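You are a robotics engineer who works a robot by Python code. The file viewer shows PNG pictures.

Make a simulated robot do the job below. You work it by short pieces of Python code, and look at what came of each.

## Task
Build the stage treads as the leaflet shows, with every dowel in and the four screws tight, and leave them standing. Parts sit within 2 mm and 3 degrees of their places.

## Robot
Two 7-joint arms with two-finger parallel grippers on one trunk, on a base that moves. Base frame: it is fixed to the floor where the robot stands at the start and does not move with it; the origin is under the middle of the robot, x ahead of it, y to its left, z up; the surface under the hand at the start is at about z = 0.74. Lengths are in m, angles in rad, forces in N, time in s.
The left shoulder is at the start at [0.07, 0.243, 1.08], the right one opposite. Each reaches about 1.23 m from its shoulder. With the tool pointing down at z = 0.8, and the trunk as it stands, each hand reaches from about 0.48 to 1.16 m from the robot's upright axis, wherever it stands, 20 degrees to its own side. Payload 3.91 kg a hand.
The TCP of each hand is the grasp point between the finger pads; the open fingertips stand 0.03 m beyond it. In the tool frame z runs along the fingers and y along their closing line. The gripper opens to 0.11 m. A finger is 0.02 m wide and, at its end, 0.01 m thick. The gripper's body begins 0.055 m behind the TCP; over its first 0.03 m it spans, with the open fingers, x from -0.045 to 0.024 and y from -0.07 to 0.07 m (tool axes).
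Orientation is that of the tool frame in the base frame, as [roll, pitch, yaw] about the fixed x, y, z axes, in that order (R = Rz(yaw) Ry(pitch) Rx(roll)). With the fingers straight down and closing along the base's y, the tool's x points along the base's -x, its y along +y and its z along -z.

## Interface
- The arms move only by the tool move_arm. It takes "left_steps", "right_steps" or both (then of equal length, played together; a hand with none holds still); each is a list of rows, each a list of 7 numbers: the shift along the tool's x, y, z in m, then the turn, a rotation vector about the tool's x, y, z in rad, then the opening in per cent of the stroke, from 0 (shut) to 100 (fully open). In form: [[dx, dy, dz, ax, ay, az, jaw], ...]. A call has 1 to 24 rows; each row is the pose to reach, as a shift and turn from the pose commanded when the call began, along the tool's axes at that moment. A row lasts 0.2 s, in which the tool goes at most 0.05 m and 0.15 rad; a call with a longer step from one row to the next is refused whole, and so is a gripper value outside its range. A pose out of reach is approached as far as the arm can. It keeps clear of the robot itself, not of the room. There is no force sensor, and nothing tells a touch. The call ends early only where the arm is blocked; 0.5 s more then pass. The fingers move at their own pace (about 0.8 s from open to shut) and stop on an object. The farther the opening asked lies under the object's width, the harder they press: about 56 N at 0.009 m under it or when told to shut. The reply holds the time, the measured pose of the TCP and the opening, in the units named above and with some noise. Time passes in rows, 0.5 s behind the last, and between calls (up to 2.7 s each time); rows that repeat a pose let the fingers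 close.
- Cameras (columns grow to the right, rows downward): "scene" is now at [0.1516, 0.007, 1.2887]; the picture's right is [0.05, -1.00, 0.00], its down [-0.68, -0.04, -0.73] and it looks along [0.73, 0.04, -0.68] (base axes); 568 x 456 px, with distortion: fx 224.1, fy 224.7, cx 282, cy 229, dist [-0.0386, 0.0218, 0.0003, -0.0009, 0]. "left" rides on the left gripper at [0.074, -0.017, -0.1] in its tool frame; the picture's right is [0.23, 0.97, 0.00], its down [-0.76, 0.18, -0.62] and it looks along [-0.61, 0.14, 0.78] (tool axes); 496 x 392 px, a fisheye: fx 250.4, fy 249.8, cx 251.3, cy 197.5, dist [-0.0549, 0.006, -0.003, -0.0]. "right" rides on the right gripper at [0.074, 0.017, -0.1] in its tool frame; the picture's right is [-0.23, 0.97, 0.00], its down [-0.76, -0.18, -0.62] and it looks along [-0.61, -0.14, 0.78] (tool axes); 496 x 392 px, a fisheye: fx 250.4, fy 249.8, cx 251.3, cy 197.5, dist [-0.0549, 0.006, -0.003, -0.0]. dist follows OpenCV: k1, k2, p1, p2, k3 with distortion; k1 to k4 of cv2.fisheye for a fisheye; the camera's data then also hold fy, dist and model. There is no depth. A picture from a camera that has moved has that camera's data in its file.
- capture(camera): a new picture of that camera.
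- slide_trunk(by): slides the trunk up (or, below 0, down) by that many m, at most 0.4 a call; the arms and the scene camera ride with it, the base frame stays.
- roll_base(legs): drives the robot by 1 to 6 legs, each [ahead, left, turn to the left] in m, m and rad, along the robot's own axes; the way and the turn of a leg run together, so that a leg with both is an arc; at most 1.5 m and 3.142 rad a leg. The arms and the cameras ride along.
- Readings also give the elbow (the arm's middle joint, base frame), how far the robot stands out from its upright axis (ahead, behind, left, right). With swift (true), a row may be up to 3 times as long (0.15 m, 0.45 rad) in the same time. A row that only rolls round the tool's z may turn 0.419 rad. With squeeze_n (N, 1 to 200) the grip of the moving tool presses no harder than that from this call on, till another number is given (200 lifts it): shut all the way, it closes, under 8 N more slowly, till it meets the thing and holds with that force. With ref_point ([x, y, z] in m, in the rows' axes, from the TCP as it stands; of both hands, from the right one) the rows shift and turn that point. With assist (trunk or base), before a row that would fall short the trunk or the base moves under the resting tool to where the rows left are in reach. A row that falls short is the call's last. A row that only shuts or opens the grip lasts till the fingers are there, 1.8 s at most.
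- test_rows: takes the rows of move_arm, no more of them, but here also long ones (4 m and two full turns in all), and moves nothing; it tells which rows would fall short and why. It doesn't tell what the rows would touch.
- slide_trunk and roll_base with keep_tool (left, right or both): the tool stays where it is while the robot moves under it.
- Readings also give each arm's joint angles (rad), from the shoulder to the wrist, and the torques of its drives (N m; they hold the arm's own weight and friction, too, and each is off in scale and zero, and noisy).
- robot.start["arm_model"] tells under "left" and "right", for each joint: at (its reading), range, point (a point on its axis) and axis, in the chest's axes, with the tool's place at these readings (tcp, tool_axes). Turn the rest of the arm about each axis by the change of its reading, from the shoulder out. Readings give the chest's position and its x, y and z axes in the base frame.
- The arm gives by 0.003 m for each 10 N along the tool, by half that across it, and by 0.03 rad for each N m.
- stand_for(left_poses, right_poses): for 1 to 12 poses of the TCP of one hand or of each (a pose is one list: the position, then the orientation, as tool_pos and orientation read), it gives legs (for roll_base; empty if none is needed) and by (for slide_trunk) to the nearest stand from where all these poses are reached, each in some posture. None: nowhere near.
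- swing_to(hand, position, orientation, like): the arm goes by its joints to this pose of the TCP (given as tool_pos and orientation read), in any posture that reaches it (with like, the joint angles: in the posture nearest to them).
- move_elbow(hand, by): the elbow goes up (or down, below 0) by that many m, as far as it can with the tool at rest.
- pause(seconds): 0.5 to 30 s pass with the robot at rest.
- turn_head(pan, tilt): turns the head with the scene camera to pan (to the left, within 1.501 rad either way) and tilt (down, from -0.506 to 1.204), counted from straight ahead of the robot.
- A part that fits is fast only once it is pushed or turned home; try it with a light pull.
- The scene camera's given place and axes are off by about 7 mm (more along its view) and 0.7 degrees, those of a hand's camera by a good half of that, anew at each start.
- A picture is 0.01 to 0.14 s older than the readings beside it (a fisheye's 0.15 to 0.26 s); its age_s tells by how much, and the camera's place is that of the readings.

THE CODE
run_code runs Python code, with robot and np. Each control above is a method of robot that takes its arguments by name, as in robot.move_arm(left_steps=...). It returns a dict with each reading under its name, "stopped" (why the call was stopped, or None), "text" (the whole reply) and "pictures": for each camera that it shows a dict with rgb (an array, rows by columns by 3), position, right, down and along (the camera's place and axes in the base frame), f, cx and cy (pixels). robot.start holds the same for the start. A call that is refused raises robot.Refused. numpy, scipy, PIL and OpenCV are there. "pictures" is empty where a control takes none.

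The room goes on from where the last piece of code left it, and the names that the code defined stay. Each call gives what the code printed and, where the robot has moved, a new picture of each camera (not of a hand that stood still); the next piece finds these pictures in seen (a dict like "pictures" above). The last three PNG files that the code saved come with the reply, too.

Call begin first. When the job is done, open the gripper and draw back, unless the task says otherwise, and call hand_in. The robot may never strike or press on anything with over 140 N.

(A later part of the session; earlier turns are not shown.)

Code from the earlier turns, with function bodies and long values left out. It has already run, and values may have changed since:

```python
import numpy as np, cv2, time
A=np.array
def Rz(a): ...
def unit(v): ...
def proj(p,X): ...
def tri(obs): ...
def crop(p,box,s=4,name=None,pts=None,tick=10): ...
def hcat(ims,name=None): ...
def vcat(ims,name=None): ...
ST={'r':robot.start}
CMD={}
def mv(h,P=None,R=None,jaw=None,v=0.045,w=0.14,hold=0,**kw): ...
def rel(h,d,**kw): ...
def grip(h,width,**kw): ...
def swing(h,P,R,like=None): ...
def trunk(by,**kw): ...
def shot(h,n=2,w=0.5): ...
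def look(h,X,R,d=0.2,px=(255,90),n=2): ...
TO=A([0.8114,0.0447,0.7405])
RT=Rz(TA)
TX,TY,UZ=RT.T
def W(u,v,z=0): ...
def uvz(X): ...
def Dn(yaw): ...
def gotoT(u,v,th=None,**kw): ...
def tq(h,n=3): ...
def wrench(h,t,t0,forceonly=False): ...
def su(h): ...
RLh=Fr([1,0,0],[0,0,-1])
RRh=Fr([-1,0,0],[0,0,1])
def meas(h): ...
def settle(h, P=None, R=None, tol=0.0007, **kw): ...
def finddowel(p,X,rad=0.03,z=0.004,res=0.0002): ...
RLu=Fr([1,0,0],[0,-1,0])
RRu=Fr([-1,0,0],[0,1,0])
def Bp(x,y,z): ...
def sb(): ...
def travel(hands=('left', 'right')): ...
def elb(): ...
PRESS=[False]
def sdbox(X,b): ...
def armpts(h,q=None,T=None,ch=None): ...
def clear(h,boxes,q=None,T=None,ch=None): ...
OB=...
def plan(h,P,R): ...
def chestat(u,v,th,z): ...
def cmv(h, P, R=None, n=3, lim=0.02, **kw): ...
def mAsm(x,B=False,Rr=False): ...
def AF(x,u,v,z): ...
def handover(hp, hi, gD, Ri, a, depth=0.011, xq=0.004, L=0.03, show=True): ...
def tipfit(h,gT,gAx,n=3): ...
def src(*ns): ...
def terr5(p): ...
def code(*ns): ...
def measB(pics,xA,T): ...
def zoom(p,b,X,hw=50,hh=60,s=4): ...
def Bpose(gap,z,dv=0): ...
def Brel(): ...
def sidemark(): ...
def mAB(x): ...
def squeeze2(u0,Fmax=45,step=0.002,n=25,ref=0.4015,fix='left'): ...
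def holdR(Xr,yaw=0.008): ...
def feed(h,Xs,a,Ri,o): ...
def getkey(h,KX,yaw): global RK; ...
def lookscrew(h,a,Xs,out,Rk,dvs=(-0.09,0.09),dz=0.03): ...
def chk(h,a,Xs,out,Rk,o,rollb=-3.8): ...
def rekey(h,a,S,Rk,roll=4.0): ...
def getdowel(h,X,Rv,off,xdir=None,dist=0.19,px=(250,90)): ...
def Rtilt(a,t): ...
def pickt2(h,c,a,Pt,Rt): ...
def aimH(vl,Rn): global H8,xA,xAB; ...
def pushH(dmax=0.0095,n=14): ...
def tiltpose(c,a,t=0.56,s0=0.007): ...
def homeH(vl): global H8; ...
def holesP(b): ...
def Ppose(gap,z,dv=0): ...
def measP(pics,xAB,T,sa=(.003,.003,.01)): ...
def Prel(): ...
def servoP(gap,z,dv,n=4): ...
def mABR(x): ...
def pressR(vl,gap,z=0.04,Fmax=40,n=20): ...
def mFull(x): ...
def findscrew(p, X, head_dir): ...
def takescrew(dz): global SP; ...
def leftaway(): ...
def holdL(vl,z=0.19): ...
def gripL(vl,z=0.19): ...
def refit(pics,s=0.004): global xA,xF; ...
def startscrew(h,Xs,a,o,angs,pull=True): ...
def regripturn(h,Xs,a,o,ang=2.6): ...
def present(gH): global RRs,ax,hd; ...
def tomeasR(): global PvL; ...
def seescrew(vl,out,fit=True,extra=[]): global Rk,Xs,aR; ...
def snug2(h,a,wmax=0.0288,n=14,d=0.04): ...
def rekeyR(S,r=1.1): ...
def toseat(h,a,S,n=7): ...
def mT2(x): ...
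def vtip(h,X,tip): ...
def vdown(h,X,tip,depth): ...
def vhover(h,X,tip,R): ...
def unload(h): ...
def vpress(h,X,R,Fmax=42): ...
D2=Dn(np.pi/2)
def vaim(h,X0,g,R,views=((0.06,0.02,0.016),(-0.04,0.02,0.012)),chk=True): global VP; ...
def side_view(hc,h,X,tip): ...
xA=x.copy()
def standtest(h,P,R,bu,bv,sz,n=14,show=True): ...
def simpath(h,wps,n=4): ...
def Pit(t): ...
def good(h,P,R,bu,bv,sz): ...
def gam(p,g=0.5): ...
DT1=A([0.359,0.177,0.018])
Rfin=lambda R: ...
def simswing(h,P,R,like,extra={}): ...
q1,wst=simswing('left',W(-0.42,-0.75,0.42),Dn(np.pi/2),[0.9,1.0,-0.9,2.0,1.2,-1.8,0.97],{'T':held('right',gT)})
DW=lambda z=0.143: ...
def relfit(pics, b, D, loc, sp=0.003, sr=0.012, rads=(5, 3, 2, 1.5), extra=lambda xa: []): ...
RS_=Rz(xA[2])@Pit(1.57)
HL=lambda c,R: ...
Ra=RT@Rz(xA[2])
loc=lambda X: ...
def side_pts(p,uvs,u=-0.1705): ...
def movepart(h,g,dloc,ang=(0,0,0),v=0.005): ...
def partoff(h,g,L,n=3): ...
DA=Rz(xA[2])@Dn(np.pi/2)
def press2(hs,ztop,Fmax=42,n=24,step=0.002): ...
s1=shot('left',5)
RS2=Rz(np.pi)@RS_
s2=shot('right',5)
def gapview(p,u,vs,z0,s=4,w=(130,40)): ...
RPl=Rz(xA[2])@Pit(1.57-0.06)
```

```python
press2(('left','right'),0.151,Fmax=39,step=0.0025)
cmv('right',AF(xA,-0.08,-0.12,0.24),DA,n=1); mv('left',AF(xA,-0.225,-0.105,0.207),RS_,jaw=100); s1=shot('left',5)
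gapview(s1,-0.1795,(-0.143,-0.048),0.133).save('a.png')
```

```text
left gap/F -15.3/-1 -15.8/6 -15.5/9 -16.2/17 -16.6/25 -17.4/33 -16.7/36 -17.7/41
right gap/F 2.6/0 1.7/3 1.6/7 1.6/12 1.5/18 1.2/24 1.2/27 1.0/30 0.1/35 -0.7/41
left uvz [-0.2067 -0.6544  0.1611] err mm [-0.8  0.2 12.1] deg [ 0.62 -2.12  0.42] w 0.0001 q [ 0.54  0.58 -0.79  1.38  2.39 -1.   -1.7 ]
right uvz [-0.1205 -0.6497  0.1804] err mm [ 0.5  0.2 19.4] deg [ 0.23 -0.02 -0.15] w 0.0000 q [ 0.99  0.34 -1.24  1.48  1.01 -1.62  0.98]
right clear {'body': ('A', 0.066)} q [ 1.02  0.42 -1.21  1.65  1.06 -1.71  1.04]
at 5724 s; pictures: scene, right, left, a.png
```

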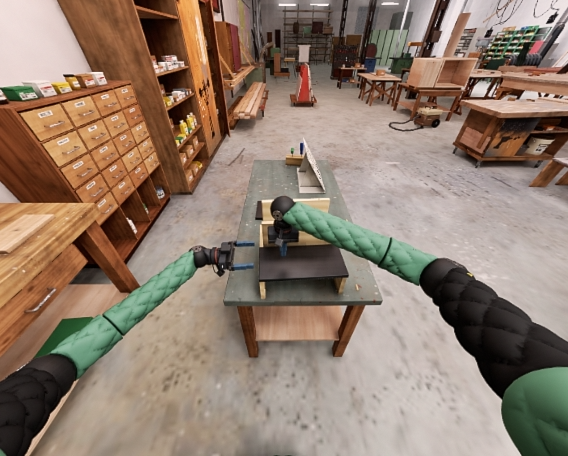

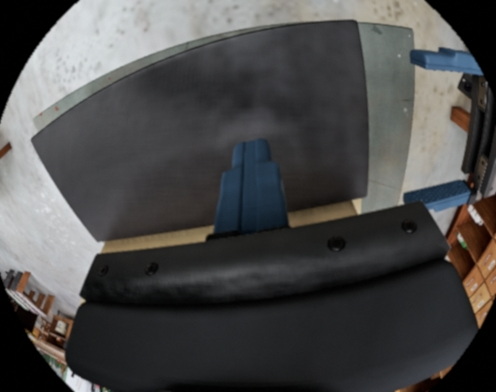

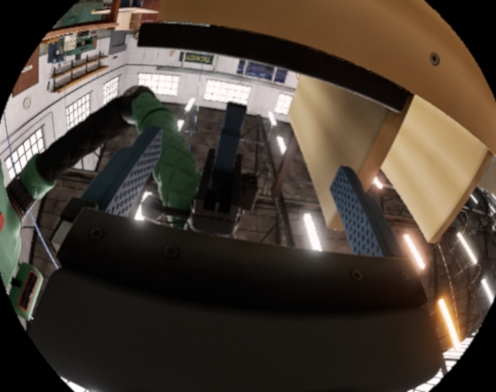

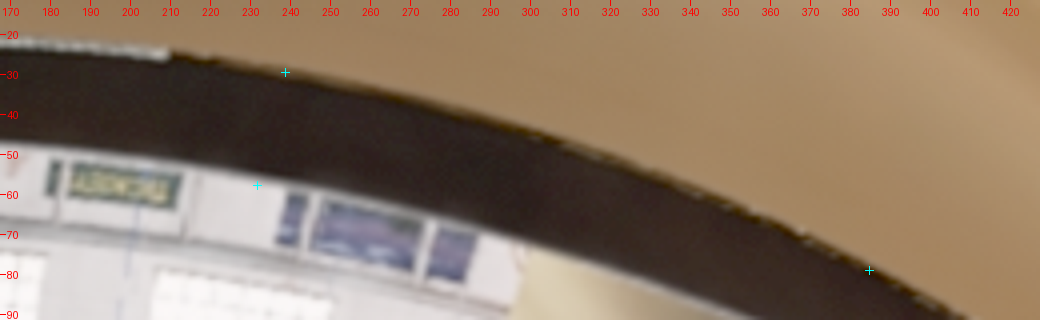

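```python
mv('left',AF(xA,-0.23,-0.0955,0.18),RPl,jaw=0); mv('left',AF(xA,-0.194,-0.0955,0.176),RPl); settle('left',AF(xA,-0.194,-0.0955,0.166),RPl,v=0.006)
cmv('right',AF(xA,-0.125,-0.0955,0.2),DA,n=1); settle('right',AF(xA,-0.125,-0.0955,0.184),DA,v=0.008)
press2(('left','right'),0.151,Fmax=44,step=0.0025)
cmv('right',AF(xA,-0.08,-0.12,0.24),DA,n=1); mv('left',AF(xA,-0.225,-0.105,0.207),RS_,jaw=100); s1=shot('left',5)
gapview(s1,-0.1795,(-0.143,-0.048),0.133).save('a.png')
```

```text
right clear {'wrist': ('A', 0.048), 'body': ('A', 0.039)} q [ 1.01  0.31 -1.23  1.51  1.01 -1.66  1.02]
left gap/F -16.9/0 -17.6/5 -18.0/11 -17.5/20 -18.2/27 -18.7/31 -18.8/38 -18.7/46
right gap/F 1.8/-1 -0.3/2 -0.3/9 -0.1/14 -0.1/20 -0.1/24 -0.1/28 -0.3/34 0.2/38 -0.3/43 -1.6/49
left uvz [-0.2099 -0.6527  0.1605] err mm [-0.1  2.  14.5] deg [ 0.52 -1.86  0.42] w 0.0002 q [ 0.54  0.57 -0.78  1.36  2.38 -1.01 -1.7 ]
right uvz [-0.1402 -0.6527  0.1794] err mm [ 0.8 -1.7 22.9] deg [ 0.07 -0.2  -0.21] w 0.0000 q [ 0.99  0.3  -1.25  1.46  1.01 -1.63  1.  ]
right clear {'body': ('A', 0.069)} q [ 1.02  0.41 -1.2   1.66  1.06 -1.72  1.05]
at 5763 s; pictures: scene, left, a.png
```

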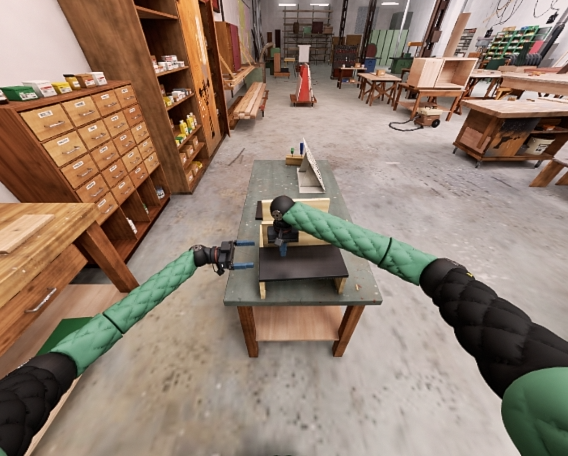

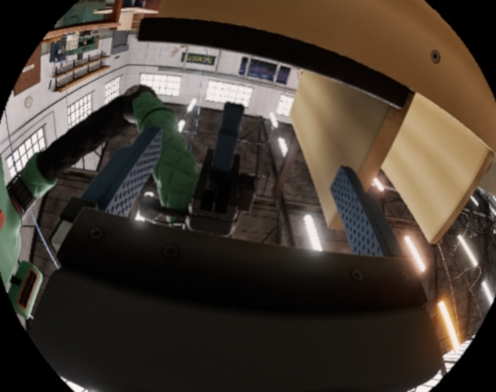

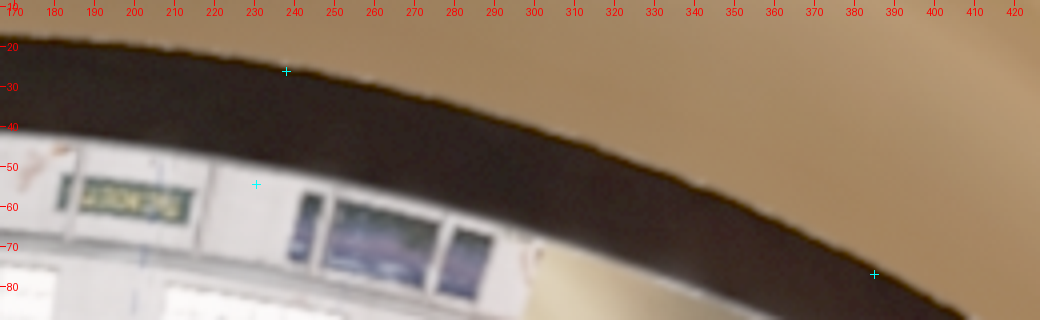

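```python
OB['T1']=(AF(xA,0,-0.0995,0.142),Ra.copy(),DT1); OB.pop('T')
cmv('right',AF(xA,0.1,-0.15,0.33),DA,n=2); cmv('right',W(0.32,-0.72,0.36),D2,n=2)
cmv('left',AF(xA,-0.29,-0.13,0.22),Rz(0.5)@Pit(1.0),jaw=0); cmv('left',AF(xA,-0.3,-0.16,0.3),Rz(0.6)@Pit(0.4)); cmv('left',W(-0.34,-0.74,0.38),D2)
gotoT(-0.03,-1.25,np.pi/2,keep_tool='both'); sb()
cmv('right',W(0.29,-0.69,0.2),D2)
pr=look('right',W(0.255,-0.685,0.004),D2,0.19,(250,90)); fr=finddowel(pr,W(0.244,-0.685)); print(uvz(fr[0]),(fr[1]@RT).round(2),fr[2]); print(clear('right',OB))
refit([pr,shot('left',3)],0.002)
```

```text
right clear {} q [ 1.04  0.72 -1.09  1.86  1.21 -1.77  0.94]
right clear {} q [ 0.98  1.08 -0.99  1.88  1.33 -1.69  0.69]
left clear {} q [ 0.84  1.02 -1.25  1.87  1.6  -0.43 -0.57]
left clear {} q [ 1.14  1.   -1.36  2.01  1.27 -1.13  0.04]
left clear {} q [ 1.28  0.93 -1.34  2.    1.41 -1.64  1.04]
base uv [-0.027 -1.248] th 1.568 shz 1.384
right clear {} q [ 0.72  1.12 -1.13  2.18  1.09 -1.48  0.99]
[ 0.2448 -0.6851  0.004 ] [-0.  1.  0.] [0.0306 0.0085]
{'upper': ('table', 0.459), 'fore': ('T1', 0.117), 'wrist': ('T1', 0.069), 'body': ('T1', 0.023), 'cam': ('T1', 0.065)}
n 263 med|r| 0.22 inl 0.87 shifts mm [-0.2 -0.2  0.1  0.2  0.2  0.1]
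xA [-0.0206 -0.5485  0.0528]
at 5789 s; pictures: scene, right, left
```

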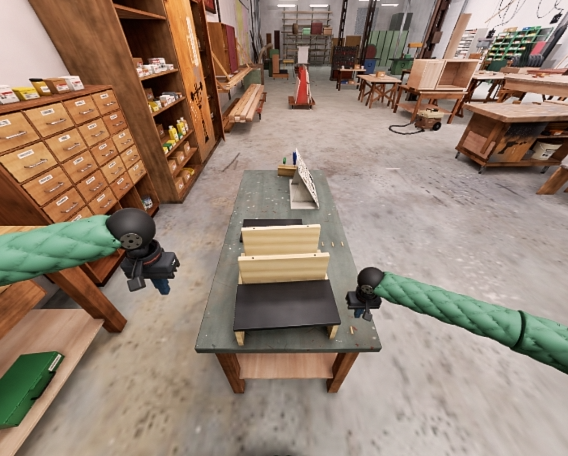

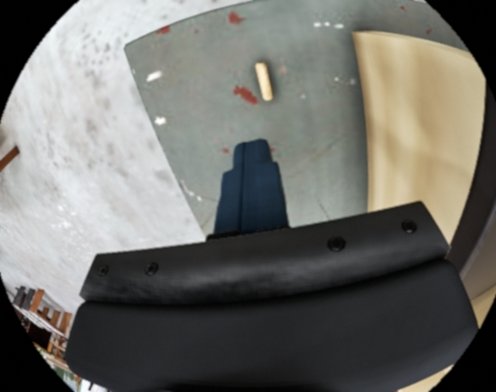

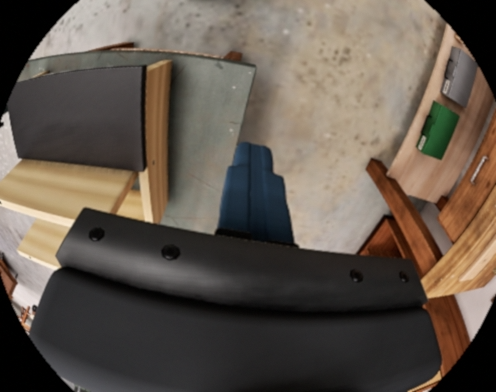

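```python
def pick2(h,c,a,off,xdir,jaw=28,side=0.0):
    a=A(a,float); a[2]=0; a=unit(a); a=a*np.sign(a@xdir); R=np.c_[a,np.cross(-UZ,a),-UZ]; P=c+a*off+TX*side; P[2]=TO[2]+0.031
    cmv(h,P+UZ*0.06,R,n=1,lim=0.008,jaw=jaw); settle(h,P+UZ*0.008,R); mv(h,P,R,v=0.004,hold=1); t0=tq(h,2); log=[]
    for i in range(6):
        rel(h,-UZ*0.0009,v=0.003,hold=1); F=wrench(h,tq(h,1),t0,True)[2]; z=uvz(meas(h)[0])[2]; log.append('%.1f/%.1f'%(z*1000,F))
        if F>2.5: break
    print(' '.join(log)); grip(h,0); T=meas(h); g=(T[1].T@(c-T[0])); g[2]=0.026; rel(h,UZ*0.02,v=0.01); rel(h,UZ*0.06); w=ST['r'][h+'_gripper_width']; print('held',g,'w',w); assert w>0.004; return g
gDR=pick2('right',fr[0],fr[1],0.0105,D2[:,0],jaw=34,side=0.009)
cmv('right',W(0.3,-0.68,0.3),D2); cmv('right',W(0.32,-0.62,0.36),RRh); RRv=Rz(xA[2])@RRu; RLv=Rz(xA[2])@RLu; cmv('right',W(0.25,-0.56,0.36),RRv)
UH=lambda: [AF(xA,s*0.109,y,0.282) for s in (-1,1) for y in (0,0.162)]
XA2,tipR,im=vaim('right',UH()[2],gDR,RRv,views=((0.06,0.02,0.016),(-0.04,0.02,0.012)),chk=False); im.save('a.png')
```

```text
right clear {'wrist': ('T1', 0.063), 'body': ('T1', 0.013), 'cam': ('T1', 0.071)} q [ 0.63  1.   -1.2   2.06  0.93 -1.4   1.01]
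29.4/-2.5 29.4/-1.6 29.3/2.3 29.3/4.7
held [-0.0114  0.0064  0.026 ] w 0.0058
right clear {} q [ 0.81  1.16 -1.03  2.24  1.24 -1.61  0.98]
right clear {} q [ 0.28  1.14 -0.52  1.85  2.73 -1.12 -0.1 ]
right clear {} q [ 0.44  0.95 -0.59  1.77  2.57 -1.14  1.62]
n 119 med|r| 0.22 inl 0.84 shifts mm [ 0.  -0.  -0.1 -0.   0.   0.1]
x [-0.0206 -0.5488  0.0563 -0.0001] model [-0.   0.1 -0.1] tri [ 3.1 -0.9 -0.9] blobs [array([ 5.5,  0.1, -0.1]), array([ 2.7, -0.9, -0.1])]
at 5817 s; pictures: scene, right, a.png
```

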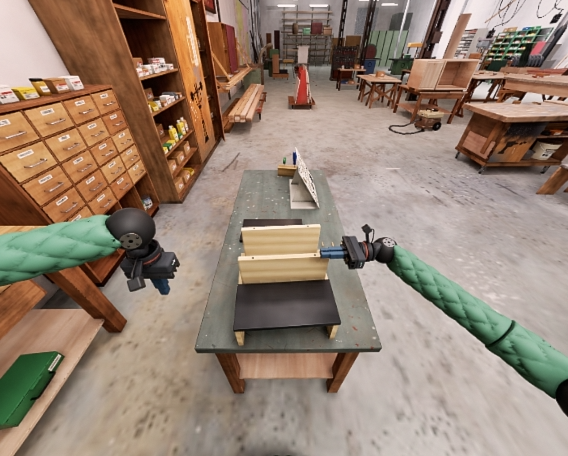

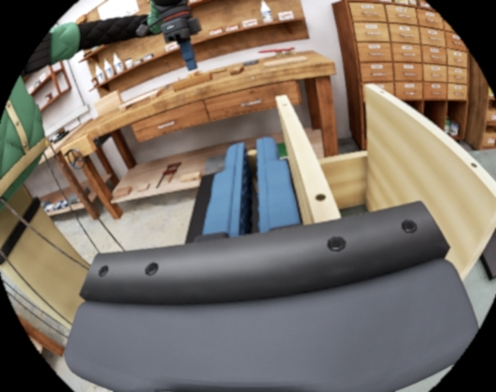

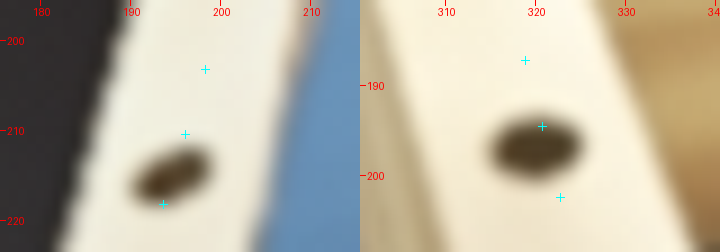

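```python
Xh=UH()[2]+RT@A([0.0,-0.001,-0.001])
mv('right',Xh+UZ*0.02-RRv@tipR,RRv); settle('right',Xh+UZ*0.007-RRv@tipR,RRv,v=0.006,tol=0.0005)
cmv('left',W(-0.34,-0.7,0.38),RLh); cmv('left',W(-0.25,-0.7,0.38),RLu)
def obs2(hc,h,X,tip):
    s=1 if hc=='left' else -1; out=[]
    for yaw,du,dv,dz,t in ((0.3,-0.07,-0.075,0.065,0.1),(1.0,-0.022,-0.098,0.058,0.0)):
        a=Ra@A([s*np.cos(yaw),np.sin(yaw),0]); cmv(hc,X+Ra@A([s*du,dv,dz]),Rtilt(a,t),n=3); out.append(side_view(hc,h,X,tip))
    hcat([o[1] for o in out],'a.png'); return [o[0] for o in out]
Ra=RT@Rz(xA[2]); PO=obs2('left','right',Xh,tipR)
```

```text
left clear {} q [ 0.14  1.31 -0.52  2.07  2.87 -0.95 -0.24]
left clear {} q [ 0.14  1.1  -0.46  2.14  2.57 -0.86  1.6 ]
left clear {'body': ('A', 0.027)} q [ 0.56  0.7  -1.    2.14  1.1  -0.31  2.9 ]
model tip-X [1.2 0.1 6.5] cam [-0.0703 -0.6412  0.4238] [[182.3, 160.0], [183.3, 153.8]]
left clear {} q [-0.13 -0.07 -0.51  2.22  0.04 -0.57  2.99]
model tip-X [ 3.1 -1.2  7.3] cam [ 0.0114 -0.7247  0.4101] [[196.7, 167.7], [201.1, 161.5]]
at 5840 s; pictures: scene, right, left, a.png
```

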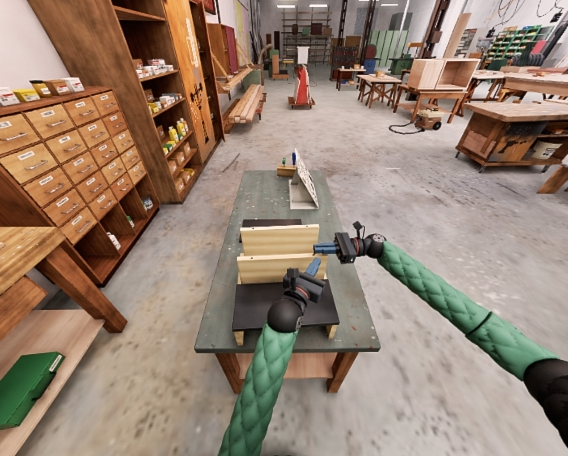

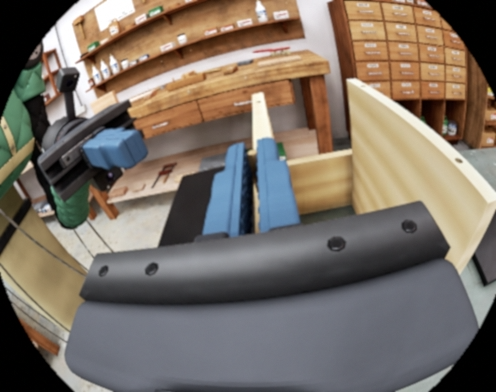

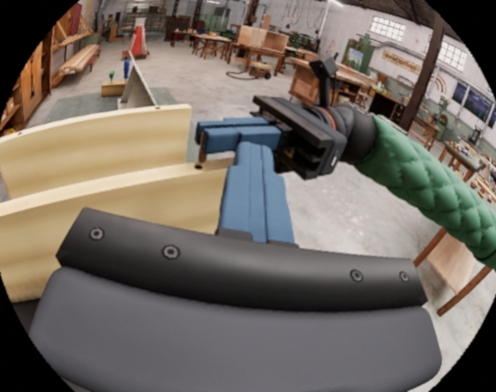

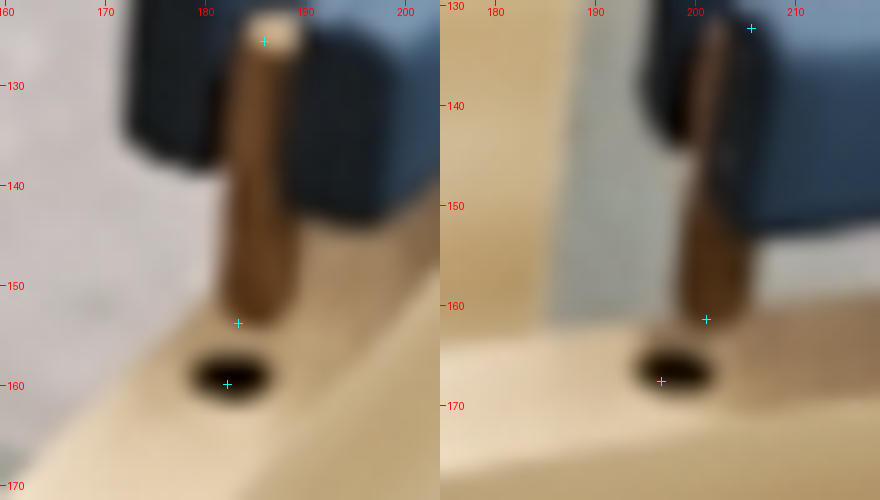

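```python
def corr2(PO,X,holes,tips,mtips):
    Xn,e=tri([(p,A(hh)-(A(t)-A(m))) for p,hh,t,m in zip(PO,holes,tips,mtips)]); print('corr',((Xn-X)@RT*1000).round(1),np.round(e,1).ravel()); return Xn
XA2=corr2(PO,Xh,[(182.6,159.2),(198,166.6)],[(185.3,152),(202,160.5)],[(183.3,153.8),(201.1,161.5)])
settle('right',XA2+UZ*0.004-RRv@tipR,RRv,v=0.006,tol=0.0005); p3,i3=side_view('left','right',XA2,tipR)
ok=vdown('right',XA2,tipR,0.010); print(ok); unload('right'); p4,i4=side_view('left','right',XA2,tipR); hcat([i3,i4],'a.png');
```

```text
corr [ 1.4  2.7 -2.5] [ 0.  -0.6 -0.3  0.6]
model tip-X [-0.9 -0.3  4.3] cam [ 0.0109 -0.7238  0.4103] [[197.4, 168.8], [197.2, 165.3]]
[0.1 1.8 2.3] F1 | [1.5 1.  2.5] F5 | [1.5 0.8 2.2] F11
False
model tip-X [-1.  -0.4  2.9] cam [ 0.0103 -0.7244  0.4094] [[198.1, 167.6], [197.6, 165.4]]
at 5850 s; pictures: scene, right, a.png
```

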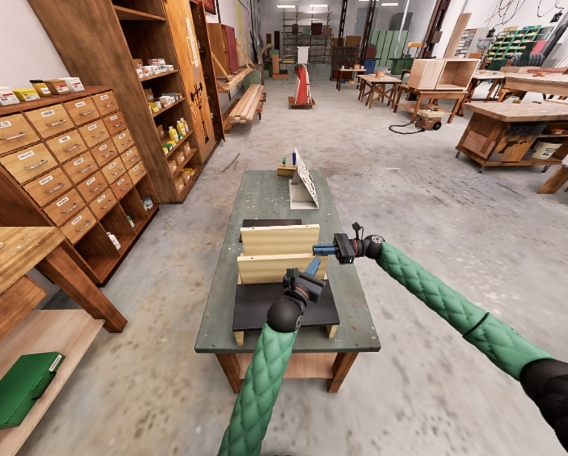

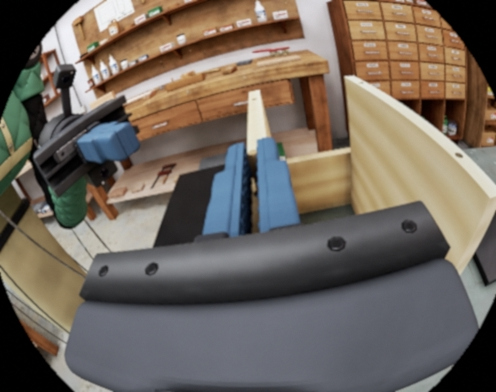

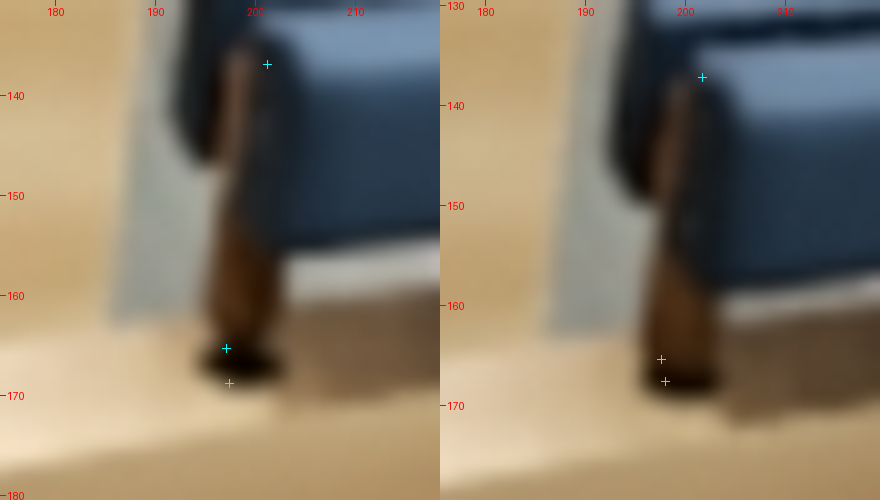

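```python
XA2=Xh+RT@A([-0.0004,0.0008,-0.0003])
rel('right',UZ*0.003,v=0.004); settle('right',XA2+UZ*0.003-RRv@tipR,RRv,v=0.004,tol=0.0005); p3,i3=side_view('left','right',XA2,tipR)
ok=vdown('right',XA2,tipR,0.010); print(ok); unload('right'); p4,i4=side_view('left','right',XA2,tipR); hcat([i3,i4],'a.png');
```

```text
model tip-X [-0.5 -0.6  3.4] cam [ 0.0102 -0.7243  0.4093] [[196.9, 166.9], [197.1, 164.2]]
[ 0.2 -0.4  1.6] F-0 | [-0.3  0.7 -0.5] F-0 | [-0.2  0.1 -2.4] F2 | [-0.5 -0.6 -3.8] F4 | [ 0.4 -1.5 -5.4] F6 | [-0.5 -0.6 -5.4] F8 | [-1.  -0.5 -6.7] F11 | [-0.2 -0.4 -7.3] F13 | [ 0.2 -0.1 -8.7] F15 | [ 0.2 -0.7 -9.2] F17 | [ -0.1  -0.4 -10.5] F20
True
model tip-X [ -0.3  -0.6 -10.8] cam [ 0.0101 -0.7249  0.4098] [[196.9, 167.0], [195.6, 176.8]]
at 5867 s; pictures: scene, right, left, a.png
```

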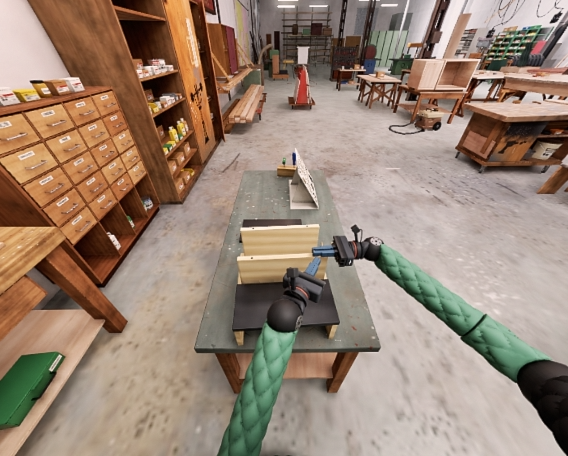

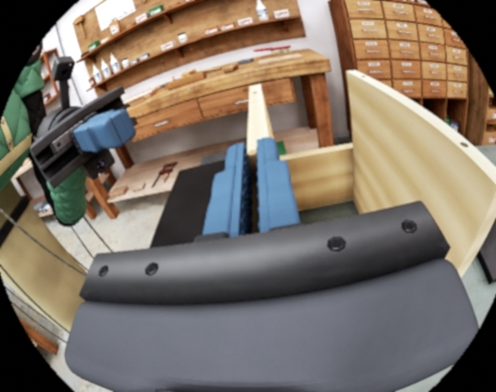

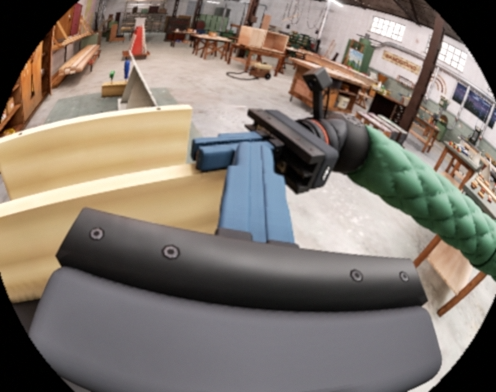

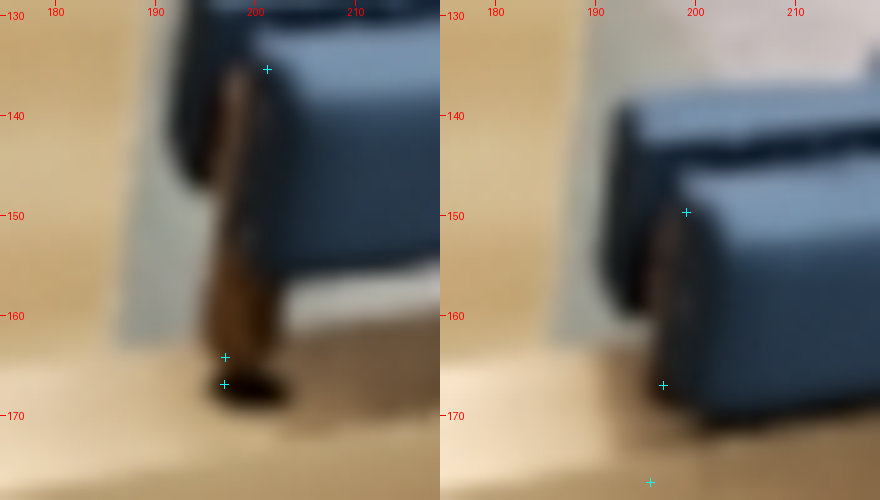

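```python
cmv('left',CMD['left'][0]-CMD['left'][1][:,2]*0.035,n=1)
im=vpress('right',XA2,RRv,Fmax=43); PRESS[0]=False
p4,i4=side_view('left','right',XA2,tipR); hcat([im,i4],'a.png'); su('left')
```

```text
left clear {} q [-0.2  -0.07 -0.49  2.28  0.07 -0.56  2.92]
24.3 F-1 | 21.1 F2 | 20.3 F11 | 21.2 F17 | 19.8 F22 | 17.4 F26 | 16.1 F29 | 15.7 F34 | 13.6 F37 | 12.4 F41 | 11.1 F42 | 10.1 F49 [ 0.3  1.5 10.1]
model tip-X [ 45.1 -37.6   2.8] cam [-0.0091 -0.7535  0.4097] [[205.3, 150.2], [259.6, 163.5]]
left uvz [ 0.0548 -0.6736  0.337 ] err mm [ 0.7 -0.5 -2. ] deg [0.05 0.15 0.13] w 0.0000 q [-0.2  -0.07 -0.49  2.28  0.07 -0.56  2.92]
at 5895 s; pictures: scene, right, left, a.png
```

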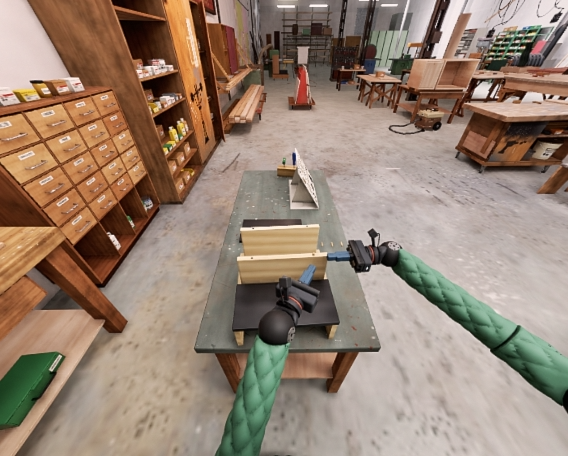

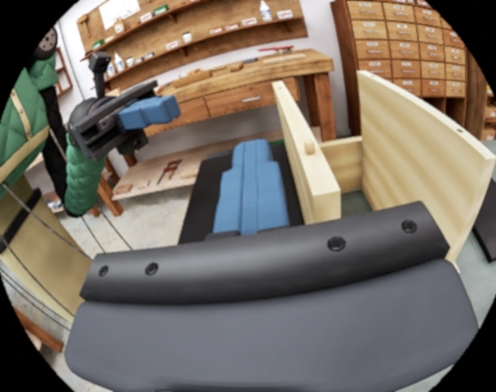

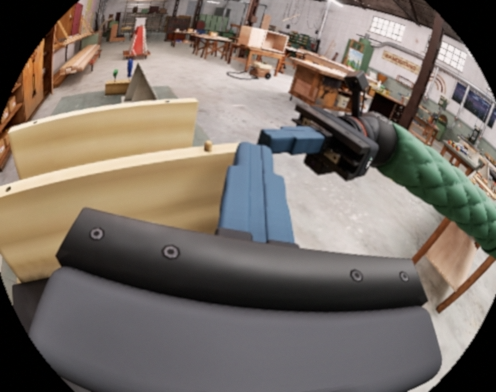

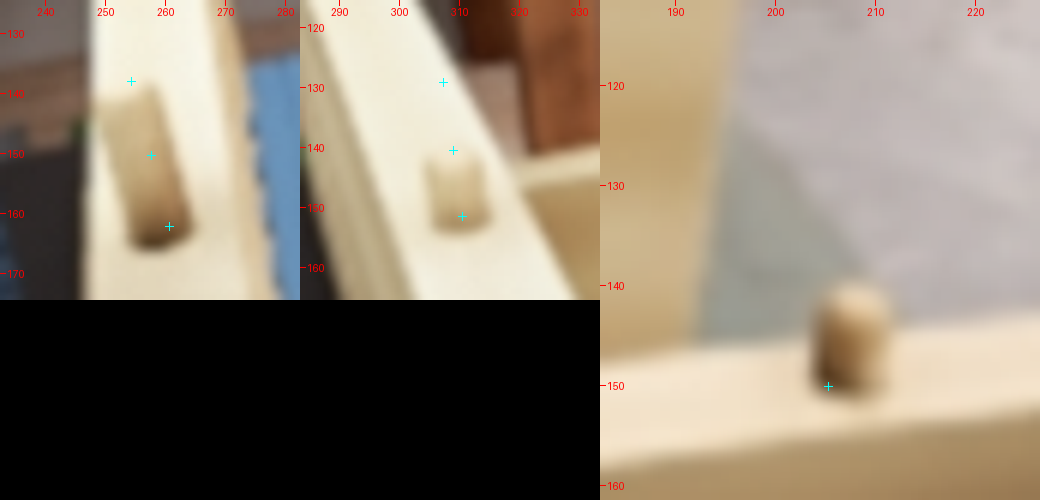

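```python
cmv('right',W(0.3,-0.62,0.4),RRu); cmv('right',W(0.32,-0.62,0.42),RRh); cmv('right',W(0.3,-0.66,0.45),D2)
cmv('left',W(-0.15,-0.68,0.45),n=3); cmv('left',W(-0.36,-0.66,0.48),n=2)
q1,wst=simswing('left',W(-0.36,-0.66,0.46),D2,[1.2,1.0,-1.2,2.1,1.4,-1.7,1.0])
assert wst>0.05
swing('left',W(-0.36,-0.66,0.46),D2,like=q1); su('left'); su('right')
travel(); elb()
gotoT(0.45,-1.28,np.pi/2); gotoT(0.87,-1.2,np.pi/2); gotoT(0.87,-0.15,np.pi/2); gotoT(0.87,-0.15,np.pi); sb(); elb()
```

```text
right clear {} q [ 0.21  1.02 -0.31  1.91  2.56 -1.13  1.7 ]
right clear {} q [ 0.14  0.72  0.04  1.9   2.27 -1.39  0.42]
right clear {} q [ 0.88  1.06 -0.75  2.24  1.43 -1.92  1.01]
Traceback (most recent call last):
  File "code331", line 2, in <module>
    cmv('left',W(-0.15,-0.68,0.45),n=3); cmv('left',W(-0.36,-0.66,0.48),n=2)
    ~~~^^^^^^^^^^^^^^^^^^^^^^^^^^^^^^^^
  File "code123", line 8, in cmv
    mv(h,p,r,**kw); c=clear(h,OB); m=min(c.items(),key=lambda x:x[1][1])
    ~~^^^^^^^^^^^^
  File "code87", line 13, in play
    pretest(seqs); r=_play0(seqs,**kw)
    ~~~~~~~^^^^^^
  File "code96", line 14, in pretest
    if 'short' in t: raise RuntimeError(t)
                     ^^^^^^^^^^^^^^^^^^^^^
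RuntimeError: left hand would fall short: row 2 (row 2: joint 4 at its end (1 is at the shoulder); short by 0.03 m and 0.0 rad; the last pose is in reach with the trunk moved by 0.05 m; with assist the robot looks for a place from which the rows are in reach)
at 5906 s; pictures: scene, right, left
```

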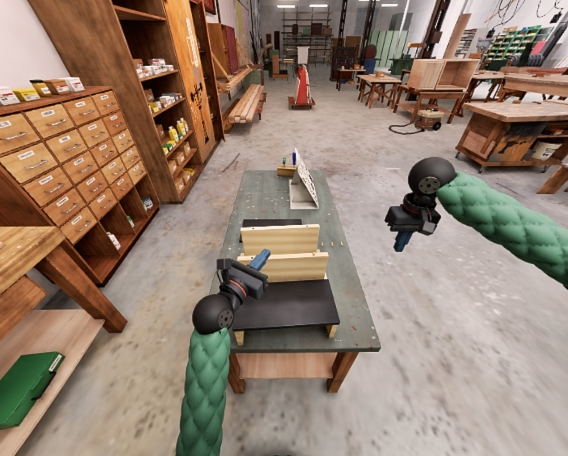

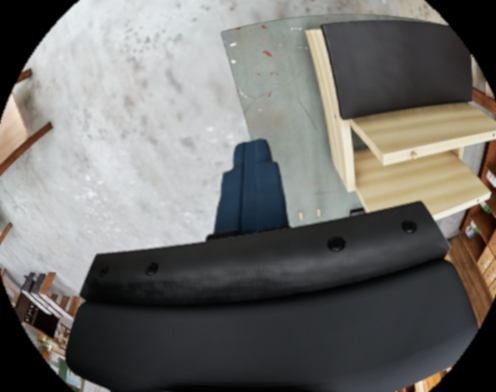

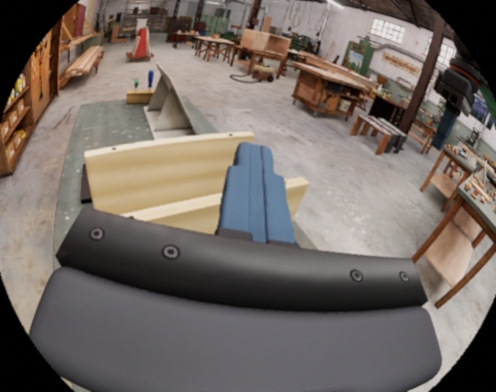

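```python
su('left'); elb(); trunk(0.05); gotoT(-0.03,-1.5,np.pi/2); sb(); su('left')
Pq=Bp(0.62,0.3,0.47)
q1,wst=simswing('left',Pq,D2,[1.2,1.0,-1.2,2.1,1.4,-1.7,1.0])
assert wst>0.08
swing('left',Pq,D2,like=q1); su('left'); su('right')
travel(); elb()
```

```text
left uvz [-0.0797 -0.6784  0.4117] err mm [ 2.3 -0.7 -1.3] deg [ 0.    0.05 -0.04] w 0.0000 q [-0.19 -0.07 -0.21  2.48  0.44 -0.82  2.72]
elbows [-0.22 -1.24  0.1 ] [ 0.68 -0.95  0.48] [0.656, 0.27, 0.311, 0.802]
base uv [-0.03  -1.494] th 1.570 shz 1.433
left uvz [-0.0835 -0.9283  0.4614] err mm [0. 0. 0.] deg [0. 0. 0.] w 0.0000 q [-0.19 -0.07 -0.21  2.48  0.44 -0.82  2.71]
swing to [ 1.17  1.1  -1.18  2.15  1.45 -1.69  1.01] e 0.0000 worst clearance 0.281
left uvz [-0.3301 -0.8739  0.4717] err mm [0. 0. 0.] deg [0. 0. 0.] w 0.0000 q [ 1.15  1.1  -1.14  2.19  1.44 -1.72  1.04]
right uvz [ 0.2965 -0.9064  0.5016] err mm [-2.4  1.4 -1.6] deg [-0.06 -0.06  0.  ] w 0.0002 q [ 0.88  1.08 -0.75  2.25  1.44 -1.9   1.01]
elbows [-0.75 -1.18  0.59] [ 0.67 -1.18  0.54] [0.666, 0.27, 0.806, 0.793]
at 5919 s; pictures: scene, right, left
```

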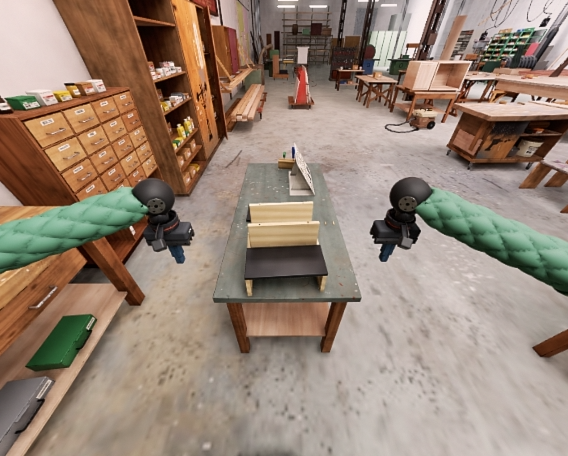

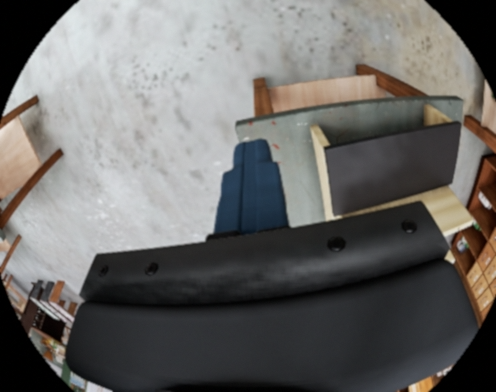

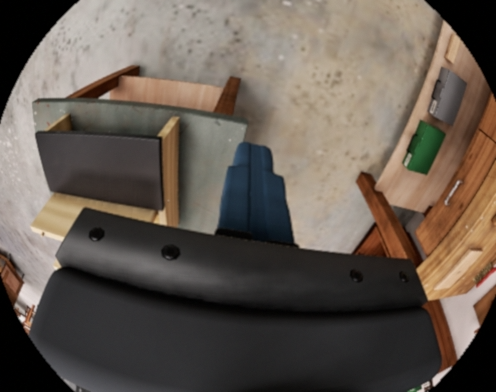

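```python
gotoT(0.45,-1.28,np.pi/2); gotoT(0.85,-1.2,np.pi/2); gotoT(0.85,-0.15,np.pi/2); gotoT(0.87,-0.15,np.pi); sb(); elb()
pl=shot('left',3); pr=shot('right',3)
for u in (0.2,0.255,0.31):
    print(u,[None if f is None else (uvz(f[0]).round(3),(f[1]@RT).round(2)) for f in (finddowel(pl,W(u,-0.2)),finddowel(pr,W(u,-0.2)))])
for nm,R in (('Dn(pi/2)',D2),('Dn(-pi/2)',Dn(-np.pi/2))):
    print(nm); simpath('left',[(W(0.25,-0.25,0.3),R),(W(0.2,-0.21,0.03),R)]); simpath('right',[(W(0.28,-0.15,0.3),R),(W(0.31,-0.21,0.03),R)])
```

```text
base uv [ 0.869 -0.148] th -3.149 shz 1.431
elbows [ 0.56 -0.87  0.59] [0.55 0.55 0.54] [0.666, 0.27, 0.806, 0.792]
0.2 [(array([ 0.2  , -0.199,  0.004]), array([-0.01,  1.  ,  0.  ])), None]
0.255 [(array([ 0.256, -0.201,  0.004]), array([0., 1., 0.])), None]
0.31 [(array([ 0.309, -0.2  ,  0.004]), array([0.01, 1.  , 0.  ])), None]
Dn(pi/2)
[ 1.09  0.73 -1.42  2.06  1.18 -1.58 -0.27] e 0.0000 ('body', ('B', 0.129)) elb [ 0.42 -0.72  0.5 ]
[ 0.89  0.52 -1.55  1.59  0.96 -1.27 -0.42] e 0.0000 ('body', ('T2', 0.073)) elb [ 0.42 -0.63  0.39]
[ 0.75  0.44 -1.07  2.04  0.93 -1.92  2.86] e 0.0000 ('fore', ('leaf', 0.148)) elb [0.44 0.3  0.34]
[ 0.57  0.35 -1.27  1.69  0.64 -1.55  2.77] e 0.0000 ('body', ('table', 0.085)) elb [0.51 0.25 0.26]
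Dn(-pi/2)
[ 0.91  0.69 -1.21  2.06  1.09 -1.71  2.81] e 0.0000 ('body', ('B', 0.114)) elb [ 0.44 -0.71  0.44]
[ 0.75  0.51 -1.35  1.59  0.86 -1.38  2.64] e 0.0000 ('body', ('T2', 0.073)) elb [ 0.46 -0.62  0.34]
[ 1.    0.53 -1.35  2.04  1.1  -1.72 -0.15] e 0.0000 ('upper', ('leaf', 0.163)) elb [0.39 0.34 0.44]
[ 0.77  0.38 -1.53  1.69  0.8  -1.41 -0.21] e 0.0000 ('body', ('table', 0.085)) elb [0.44 0.26 0.32]
at 5942 s; pictures: scene, right, left
```

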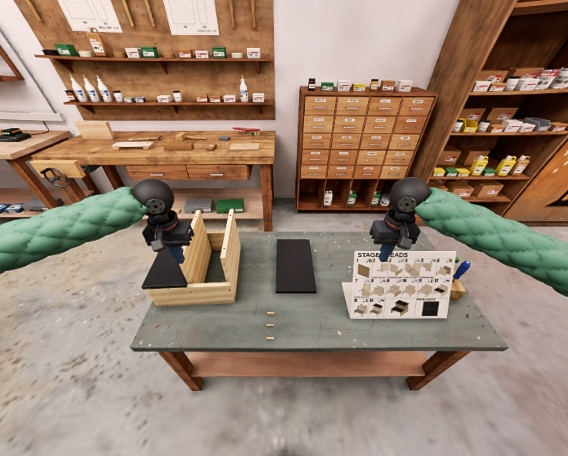

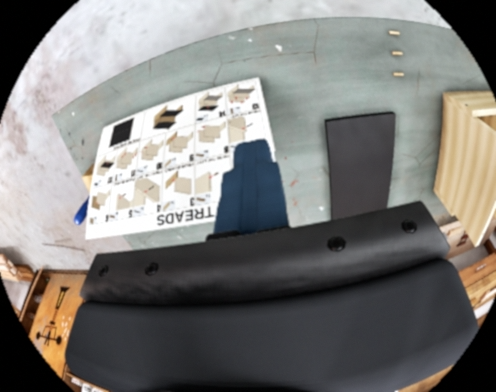

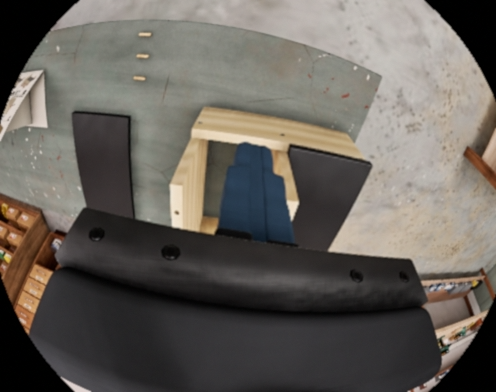

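```python
cmv('right',W(0.33,0.3,0.2),Rz(np.pi)@Pit(0.25)); lf=shot('right',4)
cmv('right',W(0.28,0.33,0.11),Rz(np.pi)@Pit(0.45),jaw=100); lf2=shot('right',4)
from PIL import Image
vcat([Image.fromarray(np.asarray(p['rgb'])[:250][::-1,::-1].astype(np.uint8)).resize((1240,625),Image.LANCZOS) for p in (lf,lf2)],'a.png');
```

```text
right clear {'body': ('leaf', 0.068)} q [ 0.48  1.38 -1.06  2.16  0.86 -1.04  0.92]
right clear {'wrist': ('leaf', 0.058), 'body': ('leaf', 0.033)} q [ 0.41  1.29 -1.1   1.97  0.59 -0.8   1.  ]
at 5950 s; pictures: scene, right, a.png
```

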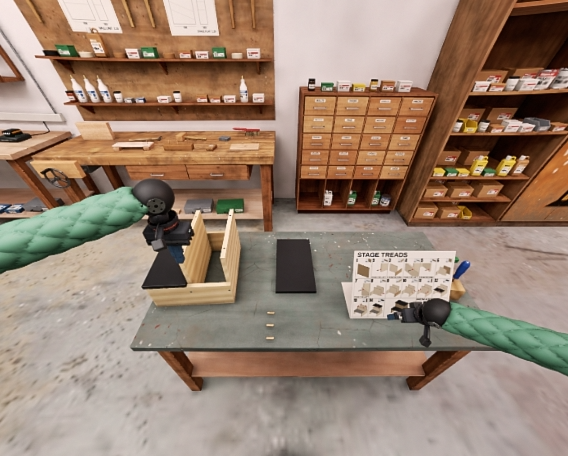

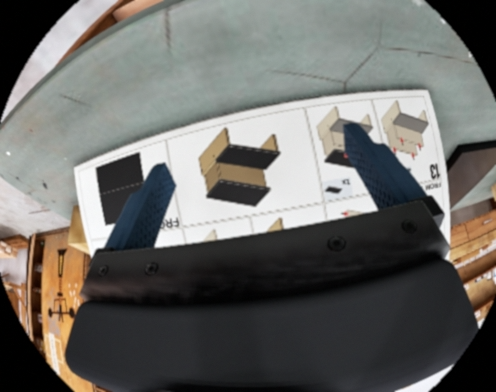

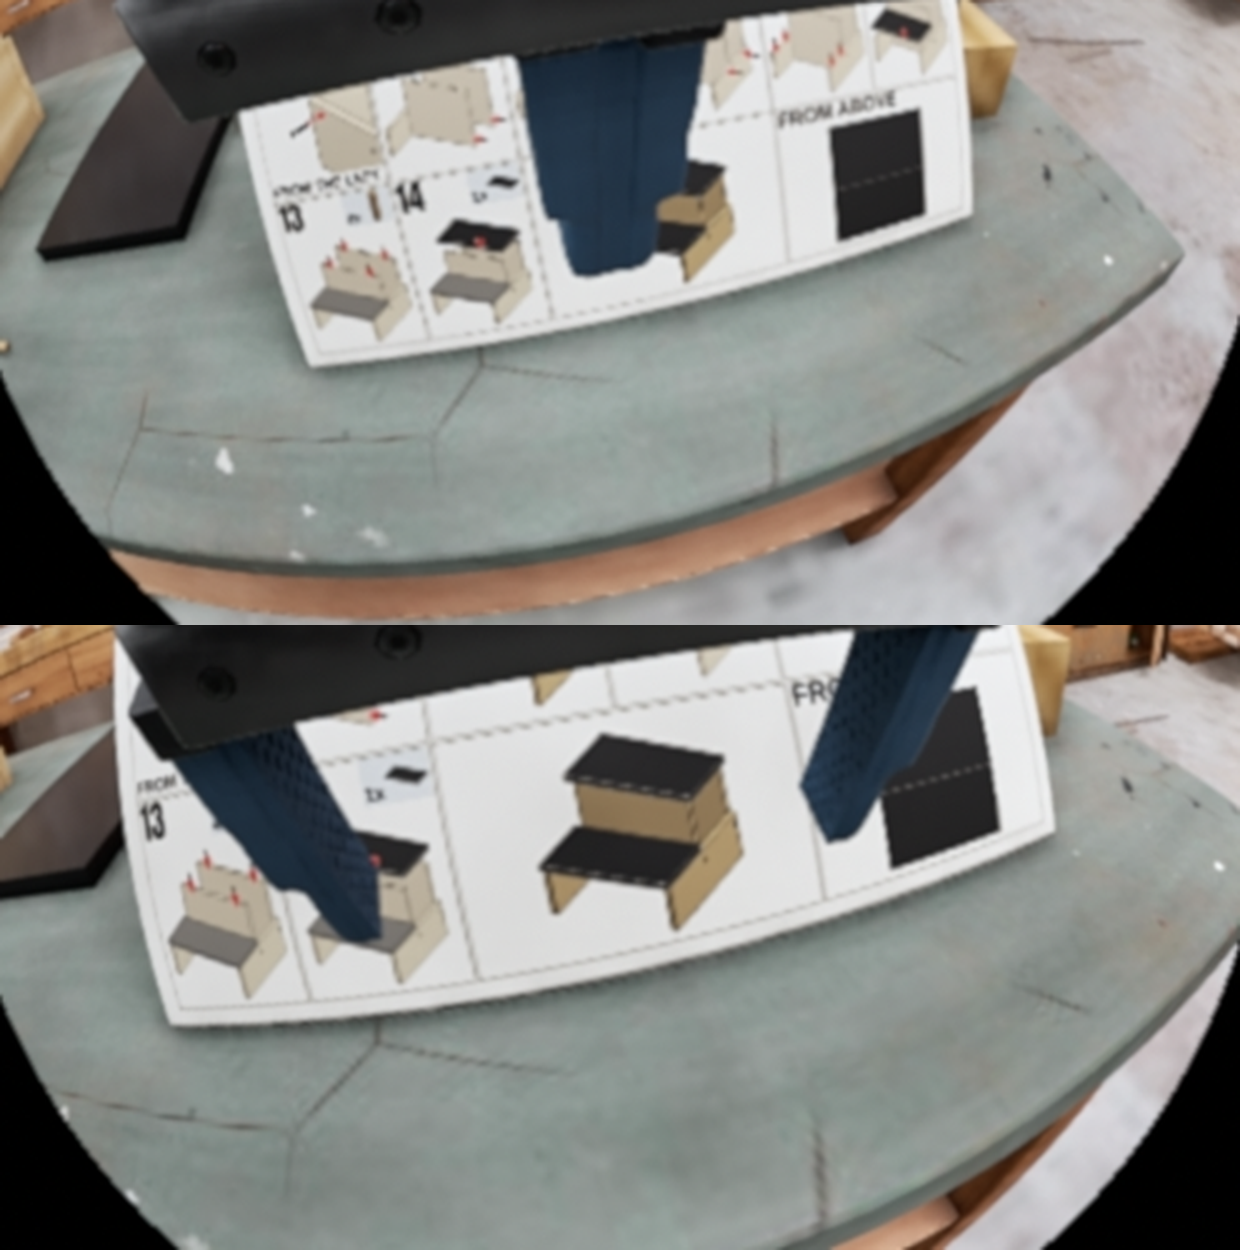

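```python
cmv('right',W(0.275,0.47,0.11),Rz(np.pi)@Pit(0.45),n=2); lf3=shot('right',5)
crop(lf3,(150,60,340,240),6).save('a.png')
```

```text
right clear {'wrist': ('leaf', 0.05), 'body': ('leaf', 0.025)} q [ 0.41  1.4  -1.11  1.79  0.83 -0.58  0.74]
at 5952 s; pictures: scene, right, a.png
```

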